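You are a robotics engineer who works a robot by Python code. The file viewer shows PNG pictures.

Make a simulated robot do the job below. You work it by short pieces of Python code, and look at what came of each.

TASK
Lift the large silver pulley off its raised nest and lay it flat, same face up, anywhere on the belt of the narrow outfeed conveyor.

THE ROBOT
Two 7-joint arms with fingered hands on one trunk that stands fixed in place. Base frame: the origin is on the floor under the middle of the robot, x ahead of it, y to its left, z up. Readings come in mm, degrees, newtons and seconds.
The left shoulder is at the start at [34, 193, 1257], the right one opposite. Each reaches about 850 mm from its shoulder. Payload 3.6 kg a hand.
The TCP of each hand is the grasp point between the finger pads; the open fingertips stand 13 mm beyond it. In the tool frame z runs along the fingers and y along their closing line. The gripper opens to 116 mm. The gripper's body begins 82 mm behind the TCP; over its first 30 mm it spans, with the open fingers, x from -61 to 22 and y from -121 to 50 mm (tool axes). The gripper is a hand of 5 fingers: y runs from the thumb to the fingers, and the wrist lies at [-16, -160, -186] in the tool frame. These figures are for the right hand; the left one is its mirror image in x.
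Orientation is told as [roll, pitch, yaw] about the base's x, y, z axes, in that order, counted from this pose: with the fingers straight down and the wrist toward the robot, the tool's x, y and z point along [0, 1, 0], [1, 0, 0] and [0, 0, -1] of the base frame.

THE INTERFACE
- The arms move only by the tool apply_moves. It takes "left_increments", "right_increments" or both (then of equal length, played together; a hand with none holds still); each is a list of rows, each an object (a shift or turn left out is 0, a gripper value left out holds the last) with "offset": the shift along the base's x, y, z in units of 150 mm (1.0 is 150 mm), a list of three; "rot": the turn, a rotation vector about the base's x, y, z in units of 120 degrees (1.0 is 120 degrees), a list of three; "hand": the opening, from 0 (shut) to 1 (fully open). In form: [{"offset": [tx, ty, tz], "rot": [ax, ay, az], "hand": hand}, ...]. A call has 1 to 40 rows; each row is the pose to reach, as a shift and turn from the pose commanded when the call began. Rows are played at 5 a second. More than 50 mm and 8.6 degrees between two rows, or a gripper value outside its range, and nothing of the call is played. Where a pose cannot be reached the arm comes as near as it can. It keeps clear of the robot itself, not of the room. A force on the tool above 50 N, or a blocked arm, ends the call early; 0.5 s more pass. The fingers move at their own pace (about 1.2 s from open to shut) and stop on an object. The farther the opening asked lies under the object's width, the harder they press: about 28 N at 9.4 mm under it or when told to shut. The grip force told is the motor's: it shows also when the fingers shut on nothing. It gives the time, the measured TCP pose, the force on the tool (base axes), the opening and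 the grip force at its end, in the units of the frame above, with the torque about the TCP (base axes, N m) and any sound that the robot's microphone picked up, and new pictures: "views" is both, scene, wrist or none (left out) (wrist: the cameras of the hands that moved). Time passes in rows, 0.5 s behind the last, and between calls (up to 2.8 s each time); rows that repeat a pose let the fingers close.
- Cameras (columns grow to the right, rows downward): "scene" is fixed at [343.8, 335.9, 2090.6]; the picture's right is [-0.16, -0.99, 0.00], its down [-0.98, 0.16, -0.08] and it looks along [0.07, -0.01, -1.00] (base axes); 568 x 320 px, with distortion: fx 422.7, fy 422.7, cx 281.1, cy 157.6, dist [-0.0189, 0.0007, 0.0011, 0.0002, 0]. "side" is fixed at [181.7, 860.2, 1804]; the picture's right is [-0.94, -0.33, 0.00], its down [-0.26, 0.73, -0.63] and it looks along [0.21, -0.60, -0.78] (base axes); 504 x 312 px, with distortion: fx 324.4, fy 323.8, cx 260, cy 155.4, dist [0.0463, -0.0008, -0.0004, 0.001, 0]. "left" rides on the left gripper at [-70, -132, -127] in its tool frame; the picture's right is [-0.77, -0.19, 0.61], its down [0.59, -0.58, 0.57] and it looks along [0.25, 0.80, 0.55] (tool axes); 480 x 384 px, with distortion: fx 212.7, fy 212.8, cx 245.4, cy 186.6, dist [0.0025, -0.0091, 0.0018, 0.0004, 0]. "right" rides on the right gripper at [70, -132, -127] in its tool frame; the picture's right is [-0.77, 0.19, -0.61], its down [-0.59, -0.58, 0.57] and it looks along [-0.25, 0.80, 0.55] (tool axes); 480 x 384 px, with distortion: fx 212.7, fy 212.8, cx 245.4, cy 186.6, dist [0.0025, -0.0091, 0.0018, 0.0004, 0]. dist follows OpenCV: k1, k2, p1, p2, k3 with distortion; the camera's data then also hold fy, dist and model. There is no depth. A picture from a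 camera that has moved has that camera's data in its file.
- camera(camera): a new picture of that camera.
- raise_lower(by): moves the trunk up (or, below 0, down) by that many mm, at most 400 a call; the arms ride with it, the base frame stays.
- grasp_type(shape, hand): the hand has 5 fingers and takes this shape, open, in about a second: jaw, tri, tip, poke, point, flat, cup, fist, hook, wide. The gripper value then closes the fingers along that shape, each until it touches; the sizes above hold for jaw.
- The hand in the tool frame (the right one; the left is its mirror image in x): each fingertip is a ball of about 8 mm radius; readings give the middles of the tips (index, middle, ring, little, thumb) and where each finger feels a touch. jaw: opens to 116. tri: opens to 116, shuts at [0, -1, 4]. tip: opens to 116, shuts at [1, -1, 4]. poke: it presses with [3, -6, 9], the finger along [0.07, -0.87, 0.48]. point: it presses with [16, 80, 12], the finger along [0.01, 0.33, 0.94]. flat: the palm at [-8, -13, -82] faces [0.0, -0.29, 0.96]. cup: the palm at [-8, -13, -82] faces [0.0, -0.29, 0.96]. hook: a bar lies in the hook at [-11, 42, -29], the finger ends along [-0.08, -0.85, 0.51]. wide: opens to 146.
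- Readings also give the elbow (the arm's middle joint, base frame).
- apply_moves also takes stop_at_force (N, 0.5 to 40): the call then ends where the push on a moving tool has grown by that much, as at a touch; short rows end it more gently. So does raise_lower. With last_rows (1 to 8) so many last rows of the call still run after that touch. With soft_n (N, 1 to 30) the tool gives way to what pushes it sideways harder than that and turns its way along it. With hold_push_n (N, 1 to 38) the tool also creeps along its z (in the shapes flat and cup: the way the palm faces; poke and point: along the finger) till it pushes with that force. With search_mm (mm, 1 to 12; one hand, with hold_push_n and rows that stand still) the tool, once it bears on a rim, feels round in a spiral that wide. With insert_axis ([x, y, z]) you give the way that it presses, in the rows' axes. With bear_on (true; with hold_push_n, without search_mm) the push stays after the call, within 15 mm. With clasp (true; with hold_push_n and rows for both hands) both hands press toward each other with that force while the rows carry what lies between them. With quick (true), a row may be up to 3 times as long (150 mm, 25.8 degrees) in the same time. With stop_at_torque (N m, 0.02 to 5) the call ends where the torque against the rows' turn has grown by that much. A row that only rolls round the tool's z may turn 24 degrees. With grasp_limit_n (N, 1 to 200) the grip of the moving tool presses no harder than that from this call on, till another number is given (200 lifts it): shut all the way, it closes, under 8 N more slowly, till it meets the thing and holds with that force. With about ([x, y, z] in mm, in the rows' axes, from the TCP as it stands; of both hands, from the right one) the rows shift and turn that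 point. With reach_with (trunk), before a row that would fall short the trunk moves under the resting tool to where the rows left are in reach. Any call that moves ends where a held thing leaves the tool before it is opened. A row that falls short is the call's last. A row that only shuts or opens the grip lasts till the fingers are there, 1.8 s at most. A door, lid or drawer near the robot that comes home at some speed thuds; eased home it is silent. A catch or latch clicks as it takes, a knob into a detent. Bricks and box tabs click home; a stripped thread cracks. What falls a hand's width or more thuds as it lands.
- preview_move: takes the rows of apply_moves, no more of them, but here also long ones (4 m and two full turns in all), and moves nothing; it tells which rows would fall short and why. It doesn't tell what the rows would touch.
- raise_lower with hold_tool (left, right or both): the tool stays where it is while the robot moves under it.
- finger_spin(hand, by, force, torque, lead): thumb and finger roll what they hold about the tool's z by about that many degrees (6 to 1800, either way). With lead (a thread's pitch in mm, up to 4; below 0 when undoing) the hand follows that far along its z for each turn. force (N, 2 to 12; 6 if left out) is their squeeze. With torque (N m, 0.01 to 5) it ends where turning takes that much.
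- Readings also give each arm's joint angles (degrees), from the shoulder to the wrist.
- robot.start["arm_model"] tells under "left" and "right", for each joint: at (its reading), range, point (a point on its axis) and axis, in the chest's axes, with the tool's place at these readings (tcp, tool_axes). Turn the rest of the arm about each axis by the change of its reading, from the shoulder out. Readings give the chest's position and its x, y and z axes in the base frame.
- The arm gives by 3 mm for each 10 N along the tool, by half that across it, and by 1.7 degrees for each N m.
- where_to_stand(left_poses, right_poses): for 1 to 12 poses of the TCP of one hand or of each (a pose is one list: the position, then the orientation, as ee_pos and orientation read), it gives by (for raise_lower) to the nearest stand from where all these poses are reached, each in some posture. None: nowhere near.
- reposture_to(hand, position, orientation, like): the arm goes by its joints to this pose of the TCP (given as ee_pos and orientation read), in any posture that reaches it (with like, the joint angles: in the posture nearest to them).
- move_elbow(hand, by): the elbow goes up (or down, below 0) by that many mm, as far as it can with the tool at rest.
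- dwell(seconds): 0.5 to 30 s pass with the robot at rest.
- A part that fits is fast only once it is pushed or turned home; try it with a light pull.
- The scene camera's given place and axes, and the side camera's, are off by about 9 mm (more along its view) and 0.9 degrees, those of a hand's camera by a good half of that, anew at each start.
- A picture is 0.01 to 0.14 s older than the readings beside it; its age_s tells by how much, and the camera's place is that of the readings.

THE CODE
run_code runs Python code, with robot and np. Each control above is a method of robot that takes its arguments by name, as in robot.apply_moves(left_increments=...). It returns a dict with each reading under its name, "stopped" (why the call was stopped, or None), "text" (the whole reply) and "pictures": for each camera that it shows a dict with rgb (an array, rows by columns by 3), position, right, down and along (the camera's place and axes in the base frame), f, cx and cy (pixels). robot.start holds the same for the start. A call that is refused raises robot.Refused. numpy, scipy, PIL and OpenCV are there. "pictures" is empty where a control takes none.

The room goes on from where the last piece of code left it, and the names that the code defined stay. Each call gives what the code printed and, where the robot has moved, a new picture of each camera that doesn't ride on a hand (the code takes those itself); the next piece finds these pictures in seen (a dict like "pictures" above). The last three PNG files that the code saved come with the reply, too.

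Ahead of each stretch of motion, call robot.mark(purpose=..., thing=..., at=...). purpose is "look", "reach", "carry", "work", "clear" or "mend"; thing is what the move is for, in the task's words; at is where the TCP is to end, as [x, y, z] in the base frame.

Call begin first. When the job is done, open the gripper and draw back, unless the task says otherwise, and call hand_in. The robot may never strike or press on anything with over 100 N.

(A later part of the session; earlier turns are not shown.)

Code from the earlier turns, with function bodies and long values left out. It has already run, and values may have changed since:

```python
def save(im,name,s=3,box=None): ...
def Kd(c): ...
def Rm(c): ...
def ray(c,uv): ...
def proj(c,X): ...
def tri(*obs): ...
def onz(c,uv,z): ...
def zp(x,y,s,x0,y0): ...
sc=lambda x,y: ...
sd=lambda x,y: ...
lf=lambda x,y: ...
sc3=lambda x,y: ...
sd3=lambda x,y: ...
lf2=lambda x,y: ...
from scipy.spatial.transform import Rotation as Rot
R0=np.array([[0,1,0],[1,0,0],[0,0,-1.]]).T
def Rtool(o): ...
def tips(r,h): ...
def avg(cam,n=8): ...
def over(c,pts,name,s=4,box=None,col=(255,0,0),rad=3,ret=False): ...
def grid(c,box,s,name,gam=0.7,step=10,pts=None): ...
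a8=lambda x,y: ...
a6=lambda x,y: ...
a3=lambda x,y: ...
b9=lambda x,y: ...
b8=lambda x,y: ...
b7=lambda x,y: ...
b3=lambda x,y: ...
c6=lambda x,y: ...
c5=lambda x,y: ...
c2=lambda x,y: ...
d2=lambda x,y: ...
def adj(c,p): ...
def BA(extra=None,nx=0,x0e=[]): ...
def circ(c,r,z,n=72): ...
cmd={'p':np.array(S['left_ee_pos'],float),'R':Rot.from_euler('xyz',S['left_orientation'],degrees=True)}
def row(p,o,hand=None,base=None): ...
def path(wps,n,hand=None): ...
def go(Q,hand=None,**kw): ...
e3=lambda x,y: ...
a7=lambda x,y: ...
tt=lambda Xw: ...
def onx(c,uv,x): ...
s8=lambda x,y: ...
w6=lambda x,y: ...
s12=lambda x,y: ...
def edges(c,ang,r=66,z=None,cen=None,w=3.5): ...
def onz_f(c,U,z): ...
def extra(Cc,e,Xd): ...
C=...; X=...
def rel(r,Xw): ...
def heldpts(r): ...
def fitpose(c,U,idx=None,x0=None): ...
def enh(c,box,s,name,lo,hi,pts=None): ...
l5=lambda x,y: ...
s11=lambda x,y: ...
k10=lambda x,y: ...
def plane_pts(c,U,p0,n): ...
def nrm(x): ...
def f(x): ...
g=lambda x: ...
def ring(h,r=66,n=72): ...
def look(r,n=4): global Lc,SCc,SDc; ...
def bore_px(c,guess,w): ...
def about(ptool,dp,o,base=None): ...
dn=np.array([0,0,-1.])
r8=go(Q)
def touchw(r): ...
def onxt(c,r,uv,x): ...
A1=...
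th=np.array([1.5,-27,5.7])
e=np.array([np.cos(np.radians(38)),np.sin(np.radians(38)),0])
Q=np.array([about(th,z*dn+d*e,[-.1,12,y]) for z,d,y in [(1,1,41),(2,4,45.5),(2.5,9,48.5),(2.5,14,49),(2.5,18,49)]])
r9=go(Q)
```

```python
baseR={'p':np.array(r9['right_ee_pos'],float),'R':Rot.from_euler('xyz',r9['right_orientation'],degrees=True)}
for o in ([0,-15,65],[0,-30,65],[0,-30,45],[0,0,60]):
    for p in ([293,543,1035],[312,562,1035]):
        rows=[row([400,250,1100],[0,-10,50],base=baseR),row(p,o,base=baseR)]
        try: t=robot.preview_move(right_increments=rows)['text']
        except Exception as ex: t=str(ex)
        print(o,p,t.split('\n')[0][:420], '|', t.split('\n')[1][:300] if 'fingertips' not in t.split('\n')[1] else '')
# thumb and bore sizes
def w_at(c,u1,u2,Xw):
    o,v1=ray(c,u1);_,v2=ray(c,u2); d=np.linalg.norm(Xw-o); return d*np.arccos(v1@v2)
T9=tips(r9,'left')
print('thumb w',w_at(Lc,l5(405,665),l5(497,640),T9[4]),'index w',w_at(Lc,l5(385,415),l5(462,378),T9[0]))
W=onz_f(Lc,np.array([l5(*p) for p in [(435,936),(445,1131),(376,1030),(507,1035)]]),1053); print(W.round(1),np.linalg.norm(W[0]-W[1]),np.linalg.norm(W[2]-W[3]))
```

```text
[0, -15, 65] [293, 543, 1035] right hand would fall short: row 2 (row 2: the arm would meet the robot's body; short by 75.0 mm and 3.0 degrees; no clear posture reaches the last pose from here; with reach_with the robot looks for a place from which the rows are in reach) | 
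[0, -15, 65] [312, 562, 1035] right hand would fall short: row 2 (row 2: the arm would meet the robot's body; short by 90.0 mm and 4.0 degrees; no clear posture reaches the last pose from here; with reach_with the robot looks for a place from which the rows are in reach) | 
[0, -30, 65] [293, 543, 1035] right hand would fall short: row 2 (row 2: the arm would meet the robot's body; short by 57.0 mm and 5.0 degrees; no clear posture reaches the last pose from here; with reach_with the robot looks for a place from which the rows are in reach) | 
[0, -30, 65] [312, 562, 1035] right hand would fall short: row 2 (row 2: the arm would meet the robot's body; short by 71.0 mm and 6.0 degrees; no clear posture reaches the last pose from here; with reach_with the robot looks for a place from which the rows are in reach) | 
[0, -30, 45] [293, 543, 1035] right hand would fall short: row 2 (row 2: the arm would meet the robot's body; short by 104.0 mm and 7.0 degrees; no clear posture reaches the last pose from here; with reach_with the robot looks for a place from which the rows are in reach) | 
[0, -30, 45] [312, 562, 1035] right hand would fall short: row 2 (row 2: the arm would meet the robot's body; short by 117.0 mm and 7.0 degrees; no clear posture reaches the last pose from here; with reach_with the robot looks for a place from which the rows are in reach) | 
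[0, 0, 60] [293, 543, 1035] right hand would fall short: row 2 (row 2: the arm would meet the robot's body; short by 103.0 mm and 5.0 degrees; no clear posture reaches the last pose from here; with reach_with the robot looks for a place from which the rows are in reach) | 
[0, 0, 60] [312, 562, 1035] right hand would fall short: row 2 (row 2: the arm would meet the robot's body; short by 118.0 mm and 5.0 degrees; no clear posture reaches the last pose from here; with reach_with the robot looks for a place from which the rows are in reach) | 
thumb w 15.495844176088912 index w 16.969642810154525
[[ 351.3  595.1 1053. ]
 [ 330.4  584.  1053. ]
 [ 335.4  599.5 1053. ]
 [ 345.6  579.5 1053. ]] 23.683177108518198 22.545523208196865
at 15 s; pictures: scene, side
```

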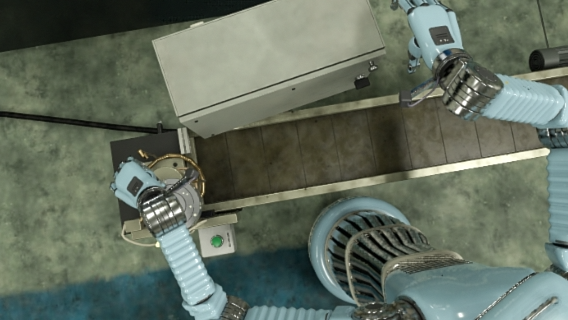

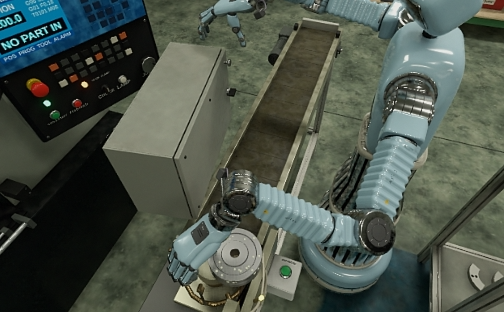

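```python
PC=np.array([340.,590.])
def thv(w): return np.array([0,-(w/2+9.7),4+ w*0.09])      # relaxed thumb centre at opening w
def pose_at(ptool,Pw,o): return np.r_[np.array(Pw)-Rtool(o)@ptool,o]
v0=cmd['p']+cmd['R'].as_matrix()@R0@thv(22.2); print('virtual thumb',v0.round(1),'actual',T9[4].round(1))
goal=np.r_[PC+41*np.array([np.cos(np.radians(15.6)),np.sin(np.radians(15.6))]),1054.0]
plan=[(.15,10,22.2),(.42,5.5,22.2),(.7,0,22.2),(.88,-3.5,22.2),(.96,-4,13),(1,-3,4.4)]
Q=np.array([pose_at(thv(w),v0+s*(goal-v0),[-.1,p,49]) for s,p,w in plan]); print(Q.round(1))
robot.mark(purpose='mend',thing='large silver pulley',at=Q[-1,:3].round(1).tolist())
r10=go(Q,hand=[w/146 for _,_,w in plan])
look(r10)
print(touchw(r10)); print(tips(r10,'left').round(1), np.linalg.norm(tips(r10,'left')[:,:2]-PC,axis=1).round(1))
print(tri((Lc,bore_px(Lc,[340,590,1054],34)),(SDc,bore_px(SDc,[340,590,1054],11))))
```

```text
virtual thumb [ 401.1  614.6 1046. ] actual [ 388.6  603.9 1060.8]
[[ 412.   628.8 1049.5   -0.1   10.    49. ]
 [ 406.   625.  1053.4   -0.1    5.5   49. ]
 [ 399.6  620.8 1057.6   -0.1    0.    49. ]
 [ 395.5  618.1 1060.3   -0.1   -3.5   49. ]
 [ 390.7  613.5 1060.    -0.1   -4.    49. ]
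 [ 387.1  609.8 1059.    -0.1   -3.    49. ]]
clock: 16.8
left_ee_pos: [386.9, 610.0, 1063.6]
left_orientation: [-0.1, -3.3, 49.2]
left_ft_force: [0.8, 1.6, 9.9]
left_ft_torque: [0.0, -0.05, 0.03]
left_grip_width: 7.7
left_finger_force: 19.0
left_shape: wide
left_fingertips: [[-8.0, 5.4, 2.1], [10.2, 7.5, 1.7], [27.3, 11.3, 0.7], [44.3, 13.3, -16.4], [-0.8, -2.0, -1.1]]
left_touch: [[-8.8, 3.0, 5.5], [9.8, 3.7, 5.9], -, -, -]
left_joint angles: [-11.5, 59.8, 36.2, 113.2, 31.2, -81.7, 43.7]
left_elbow: [1.1, 470.1, 1117.4]
left joints allow a turn about the tool's z of: [100.0, -40.0]
trunk travel left (down, up): [-450.0, 312.0]
chest position: [16.7, 0.5, 1257.6]
chest axes: [[0.9987, 0.0, -0.051], [0.0, 1.0, 0.0], [0.051, 0.0, 0.9987]]
[array([ 395.7,  606.7, 1058.3]), array([ 382.1,  619.5, 1057.9]), None, None, None]
[[ 396.6  608.9 1061.8]
 [ 384.1  622.4 1062.3]
 [ 373.6  636.4 1063.5]
 [ 361.4  648.3 1080.7]
 [ 386.2  607.9 1064.6]] [59.6 54.8 57.3 62.1 49.5]
(array([ 339.2,  590.5, 1052.4]), [0.4, 0.4])
at 17 s; pictures: scene, side, left.png, side.png, scene.png
```

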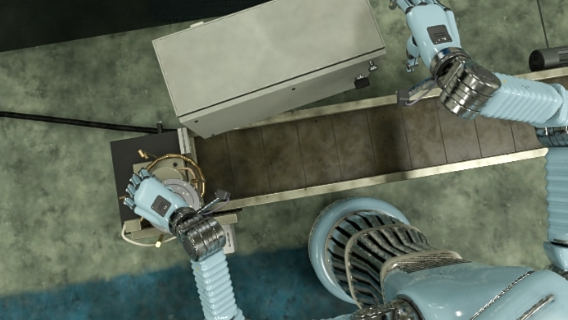

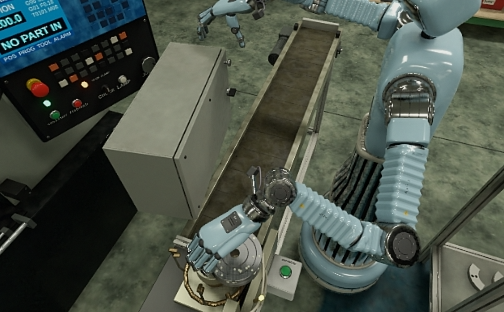

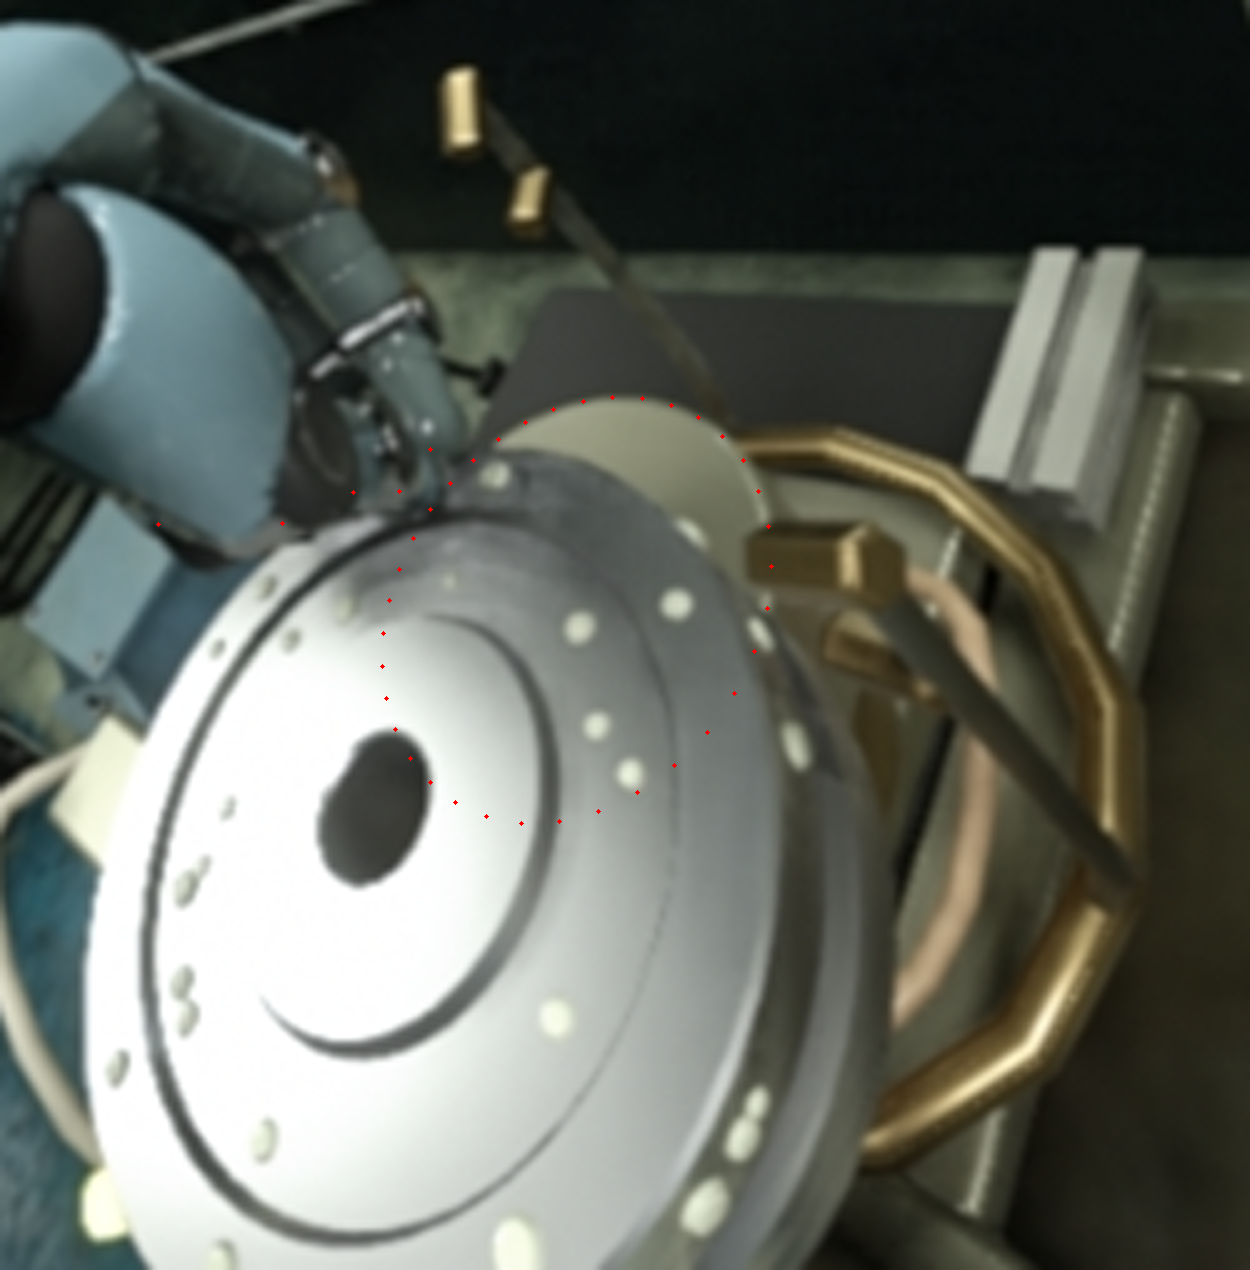

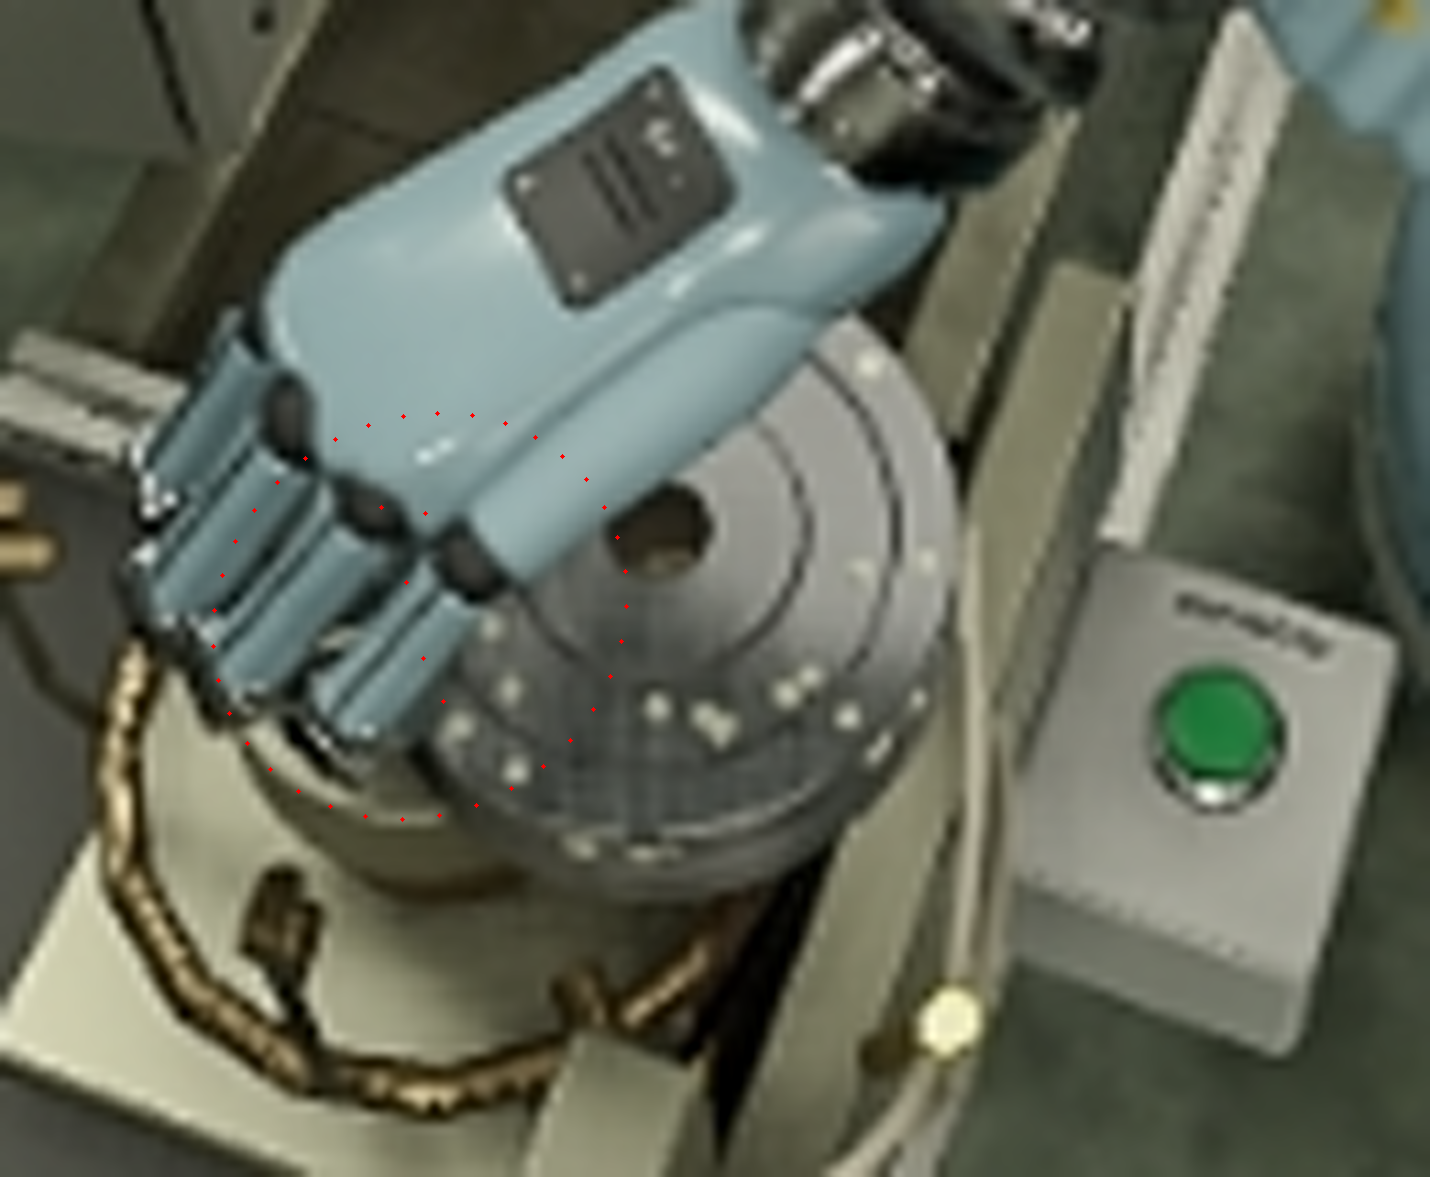

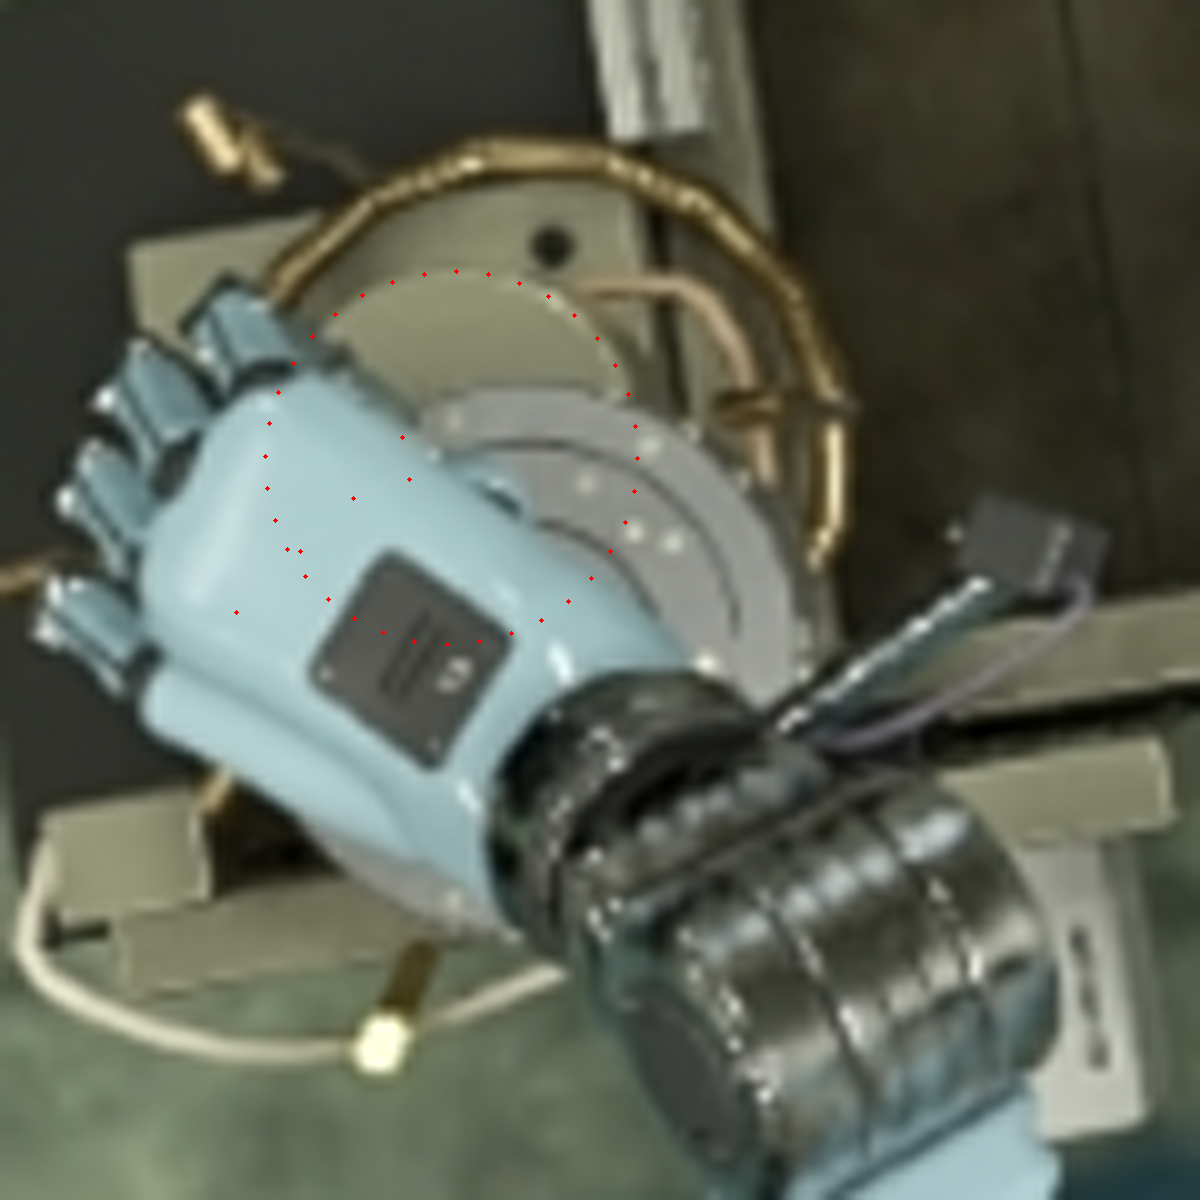

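```python
PC=np.array([339.7,590.2])
def fv(w): return np.array([0.9,w/2+8.2,4.9])      # relaxed middle between index and middle tips
def pol(r,a,z): return np.r_[PC+r*np.array([np.cos(np.radians(a)),np.sin(np.radians(a))]),z]
v0=cmd['p']+cmd['R'].as_matrix()@R0@fv(4.4); print(v0.round(1))
goal=pol(53,29,1055.0)
plan=[(.15,2,46.5,4.4),(.45,6.5,43,4.4),(.8,9,38.5,9),(1,9.5,34.5,14),(1,9.5,32,18)]
Q=np.array([pose_at(fv(w),v0+s*(goal-v0),[-.1,p,y]) for s,p,y,w in plan]); print(Q.round(1))
robot.mark(purpose='mend',thing='large silver pulley',at=Q[-1,:3].round(1).tolist())
r11=go(Q,hand=[q[-1]/146 for q in plan])
look(r11)
def rep(r):
    print('touch',touchw(r)); T=tips(r,'left'); print(T.round(1), np.linalg.norm(T[:,:2]-PC,axis=1).round(1))
rep(r11)
print(tri((Lc,bore_px(Lc,[340,590,1054],34)),(SDc,bore_px(SDc,[340,590,1054],11))))
```

```text
[ 393.4  618.4 1054.7]
[[ 385.9  610.  1060.    -0.1    2.    46.5]
 [ 383.6  610.  1060.9   -0.1    6.5   43. ]
 [ 378.9  608.4 1061.8   -0.1    9.    38.5]
 [ 374.9  607.1 1062.3   -0.1    9.5   34.5]
 [ 372.8  606.6 1062.7   -0.1    9.5   32. ]]
clock: 18.3
left_ee_pos: [372.0, 607.5, 1069.4]
left_orientation: [-0.2, 9.4, 32.1]
left_ft_force: [-1.8, -2.1, 9.9]
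left_ft_torque: [0.02, -0.09, -0.02]
left_grip_width: 14.6
left_finger_force: 0.0
left_shape: wide
left_fingertips: [[-8.4, 15.7, 4.4], [9.3, 14.9, 4.2], [27.3, 17.9, -0.1], [43.9, 20.0, -17.0], [0.0, -17.0, 4.9]]
left_touch: [[-9.2, 12.9, 12.3], [11.2, 18.4, 11.2], -, -, -]
left_joint angles: [-11.6, 65.4, 42.6, 101.3, 55.8, -83.1, 19.8]
left_elbow: [8.4, 485.9, 1146.8]
left joints allow a turn about the tool's z of: [70.0, -70.0]
trunk travel left (down, up): [-450.0, 312.0]
chest position: [14.5, -1.3, 1257.5]
chest axes: [[0.9987, 0.0004, -0.0503], [-0.0004, 1.0, 0.0008], [0.0503, -0.0008, 0.9987]]
touch [array([ 386. ,  605.4, 1055.2]), array([ 379.9,  625.6, 1055.3]), None, None, None]
[[ 389.   608.2 1062.5]
 [ 378.9  622.8 1062.8]
 [ 372.5  640.  1066.5]
 [ 367.7  656.7 1082.8]
 [ 357.1  598.1 1067.3]] [52.5 51.  59.6 72.1 19.2]
(array([ 338. ,  590.7, 1047.6]), [1.2, 1.2])
at 18 s; pictures: scene, side, left.png, side.png, scene.png
```

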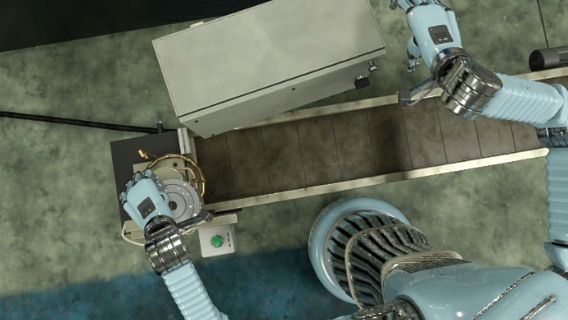

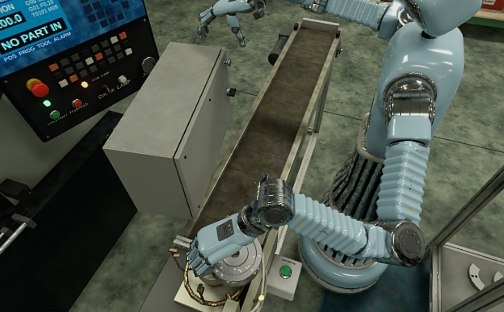

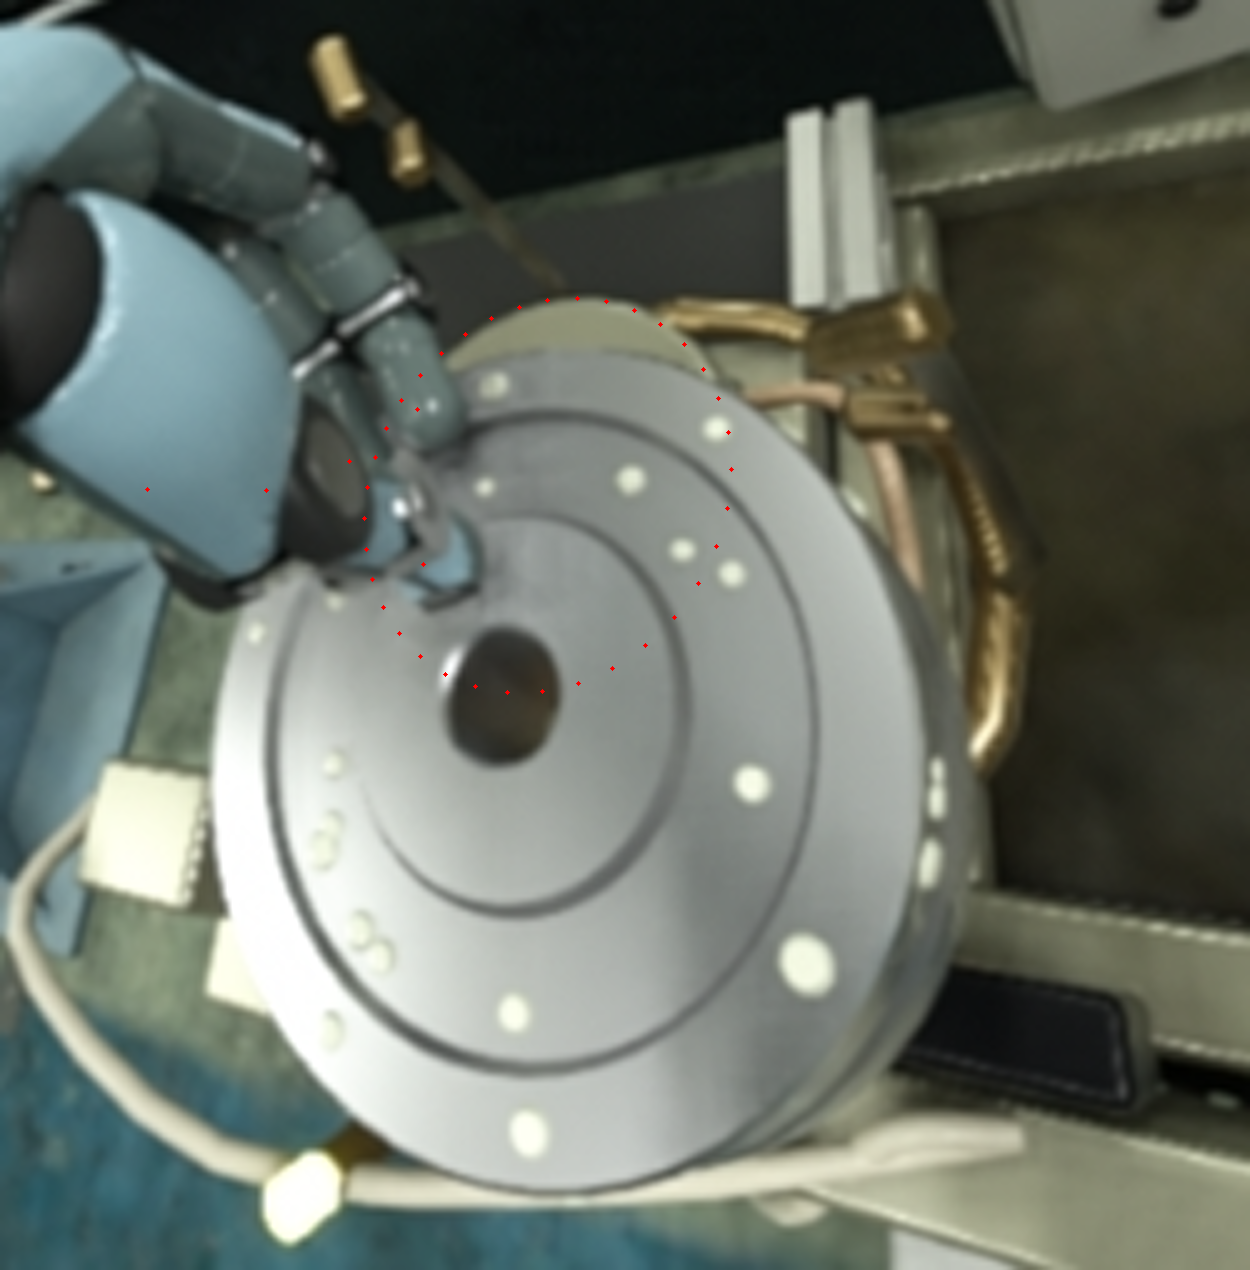

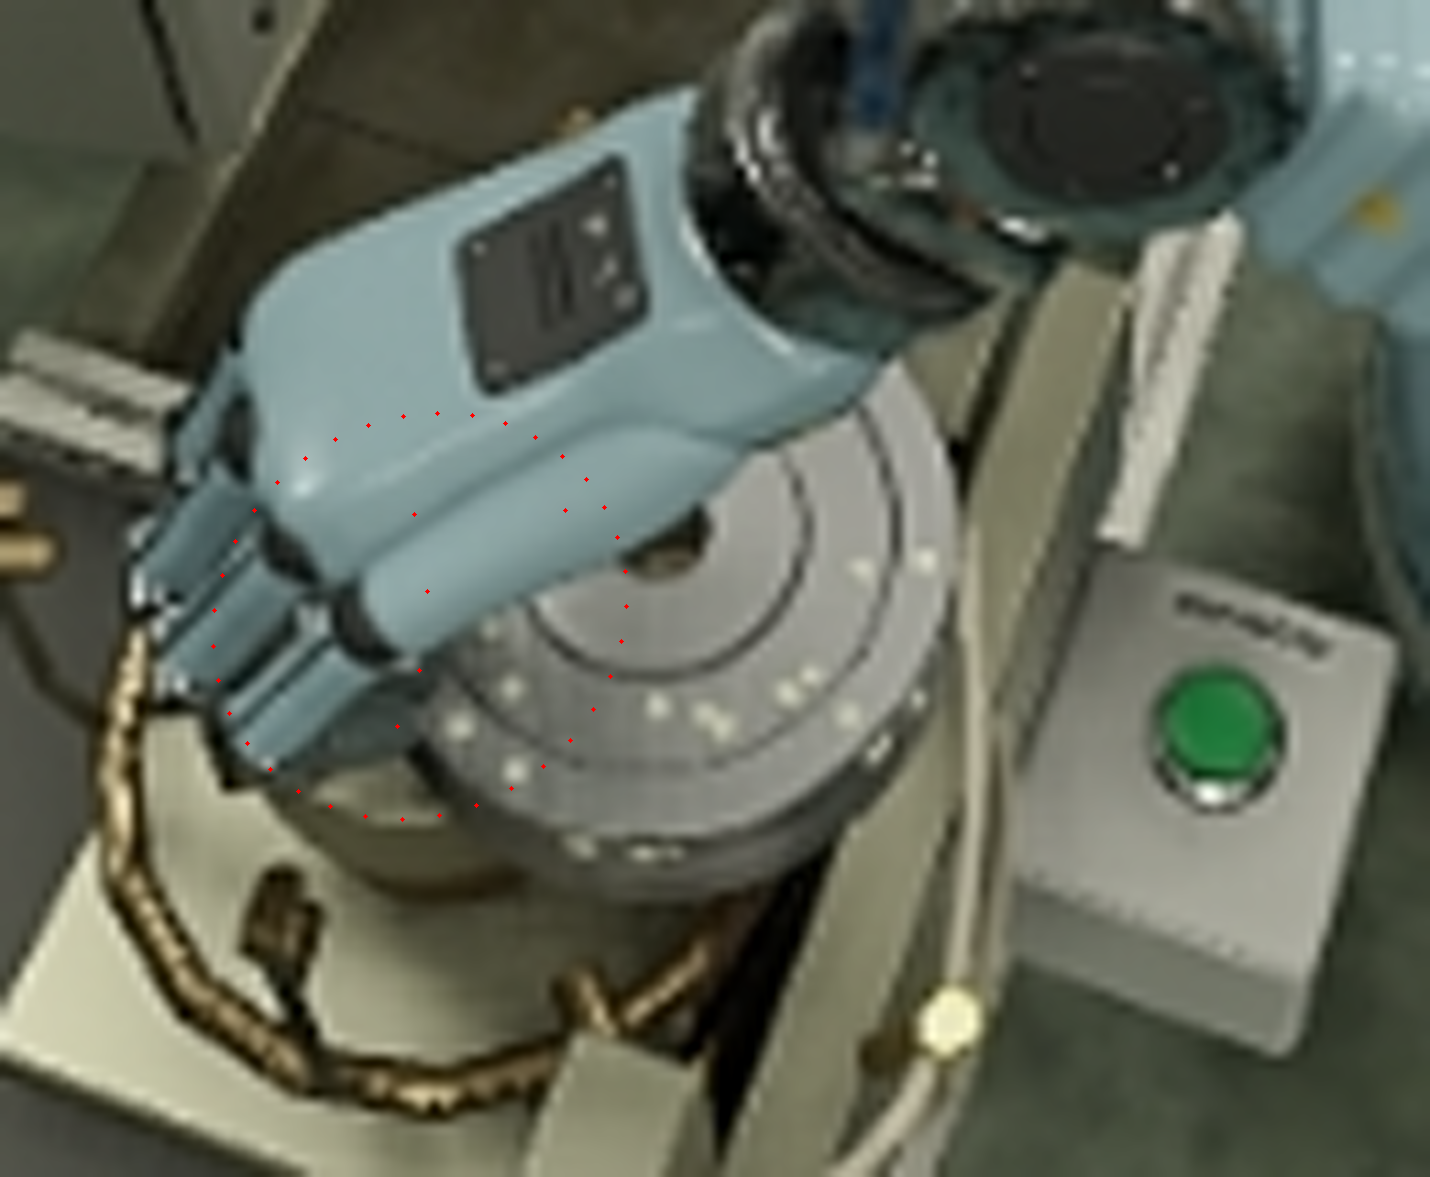

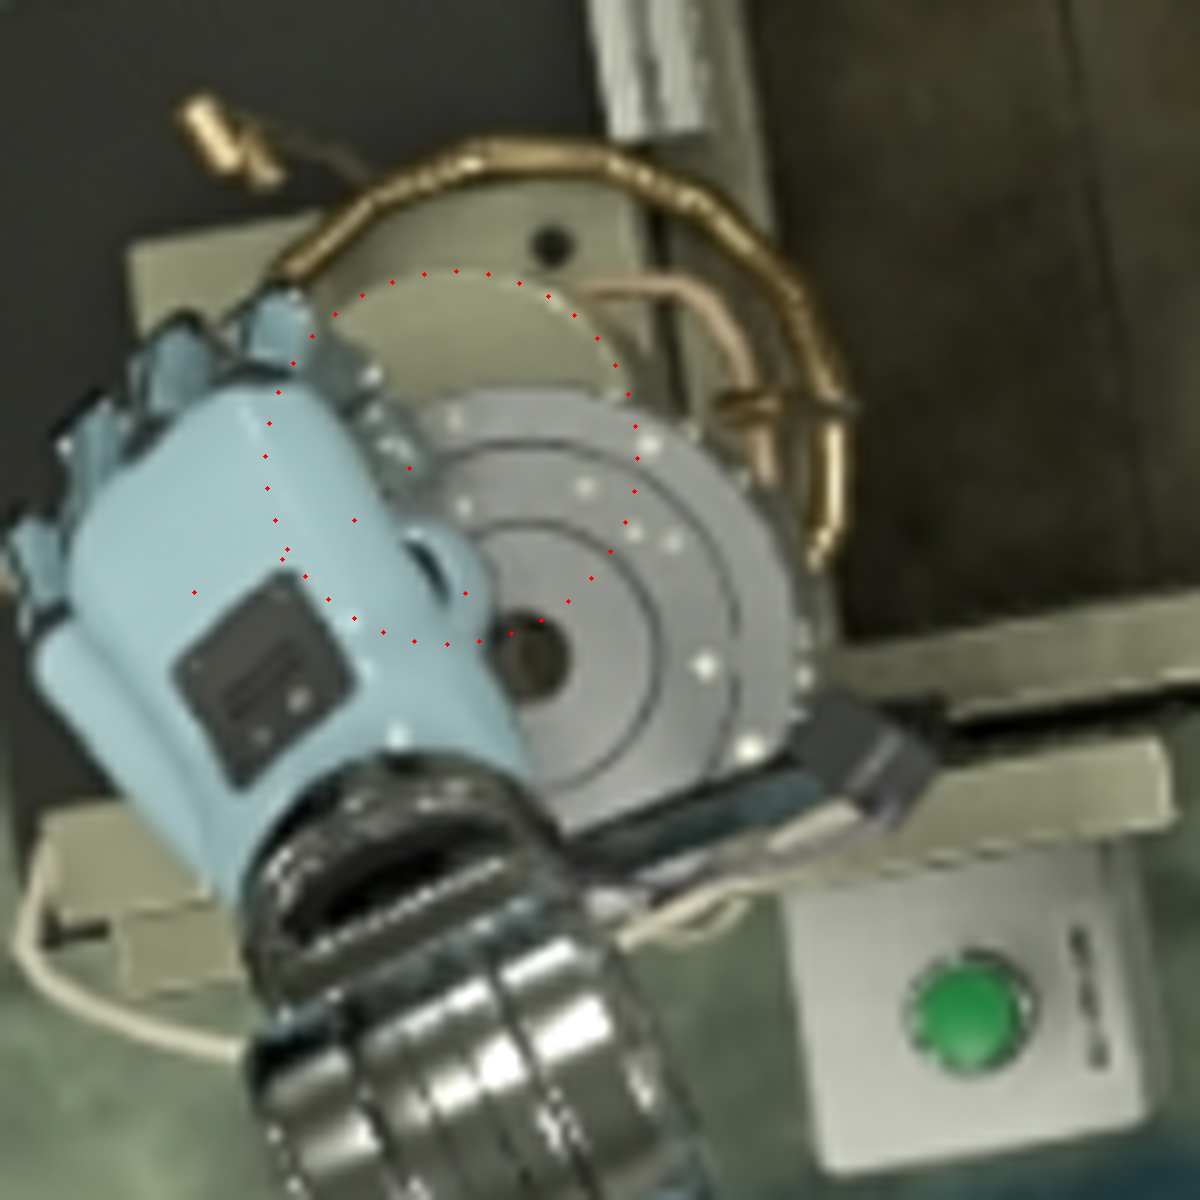

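```python
v0=cmd['p']+cmd['R'].as_matrix()@R0@fv(18); print(v0.round(1))
goal=pol(54.3,30.5,1055.5)+[.5,-.5,0]
plan=[(.3,9,31.3,24),(.6,8,30.5,30),(1,6,29.5,36),(1,3,29.5,36),(1,-1,29.5,36),(1,-5,29.5,36)]
Q=np.array([pose_at(fv(w),v0+s*(goal-v0),[-.1,p,y]) for s,p,y,w in plan]); print(Q.round(1))
print('thumb planned',Q[-1,:3]+Rtool(Q[-1,3:])@thv(36))
robot.mark(purpose='mend',thing='large silver pulley',at=Q[-1,:3].round(1).tolist())
r12=go(Q,hand=[q[-1]/146 for q in plan])
look(r12); rep(r12)
```

```text
[ 386.1  615.9 1055. ]
[[ 370.4  605.6 1063.2   -0.1    9.    31.3]
 [ 367.9  604.6 1063.4   -0.1    8.    30.5]
 [ 365.2  603.9 1063.1   -0.1    6.    29.5]
 [ 364.9  603.7 1061.8   -0.1    3.    29.5]
 [ 364.6  603.5 1059.9   -0.1   -1.    29.5]
 [ 364.3  603.4 1058.1   -0.1   -5.    29.5]]
thumb planned [ 340.87538278  590.13218809 1048.47277824]
clock: 20.0
left_ee_pos: [364.2, 603.9, 1066.4]
left_orientation: [-0.2, -5.8, 29.4]
left_ft_force: [-3.3, -1.3, 12.1]
left_ft_torque: [-0.08, -0.04, 0.02]
left_grip_width: 40.6
left_finger_force: 5.5
left_shape: wide
left_fingertips: [[-9.0, 30.8, 4.9], [9.0, 29.2, 4.6], [27.3, 25.2, 0.4], [44.4, 28.6, -16.9], [-0.6, -27.3, 3.9]]
left_touch: [[-13.1, 30.1, 14.3], -, -, -, [1.2, -21.8, 8.7]]
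left_joint angles: [-18.3, 52.4, 49.0, 112.6, 49.1, -69.9, 15.1]
left_elbow: [-37.3, 451.2, 1094.0]
left joints allow a turn about the tool's z of: [80.0, -60.0]
trunk travel left (down, up): [-450.0, 312.0]
chest position: [14.3, -1.4, 1257.5]
chest axes: [[0.9987, 0.0, -0.0501], [0.0001, 1.0, 0.0009], [0.0501, -0.0009, 0.9987]]
touch [array([ 398. ,  607.9, 1055.3]), None, None, None, array([ 345.5,  594.7, 1055.5])]
[[ 395.8  611.3 1064.7]
 [ 385.5  626.2 1064.7]
 [ 372.7  640.  1068.5]
 [ 365.7  655.8 1085.9]
 [ 341.2  590.2 1059.8]] [59.9 58.3 59.7 70.5  1.5]
at 20 s; pictures: scene, side, left.png, side.png, scene.png
```

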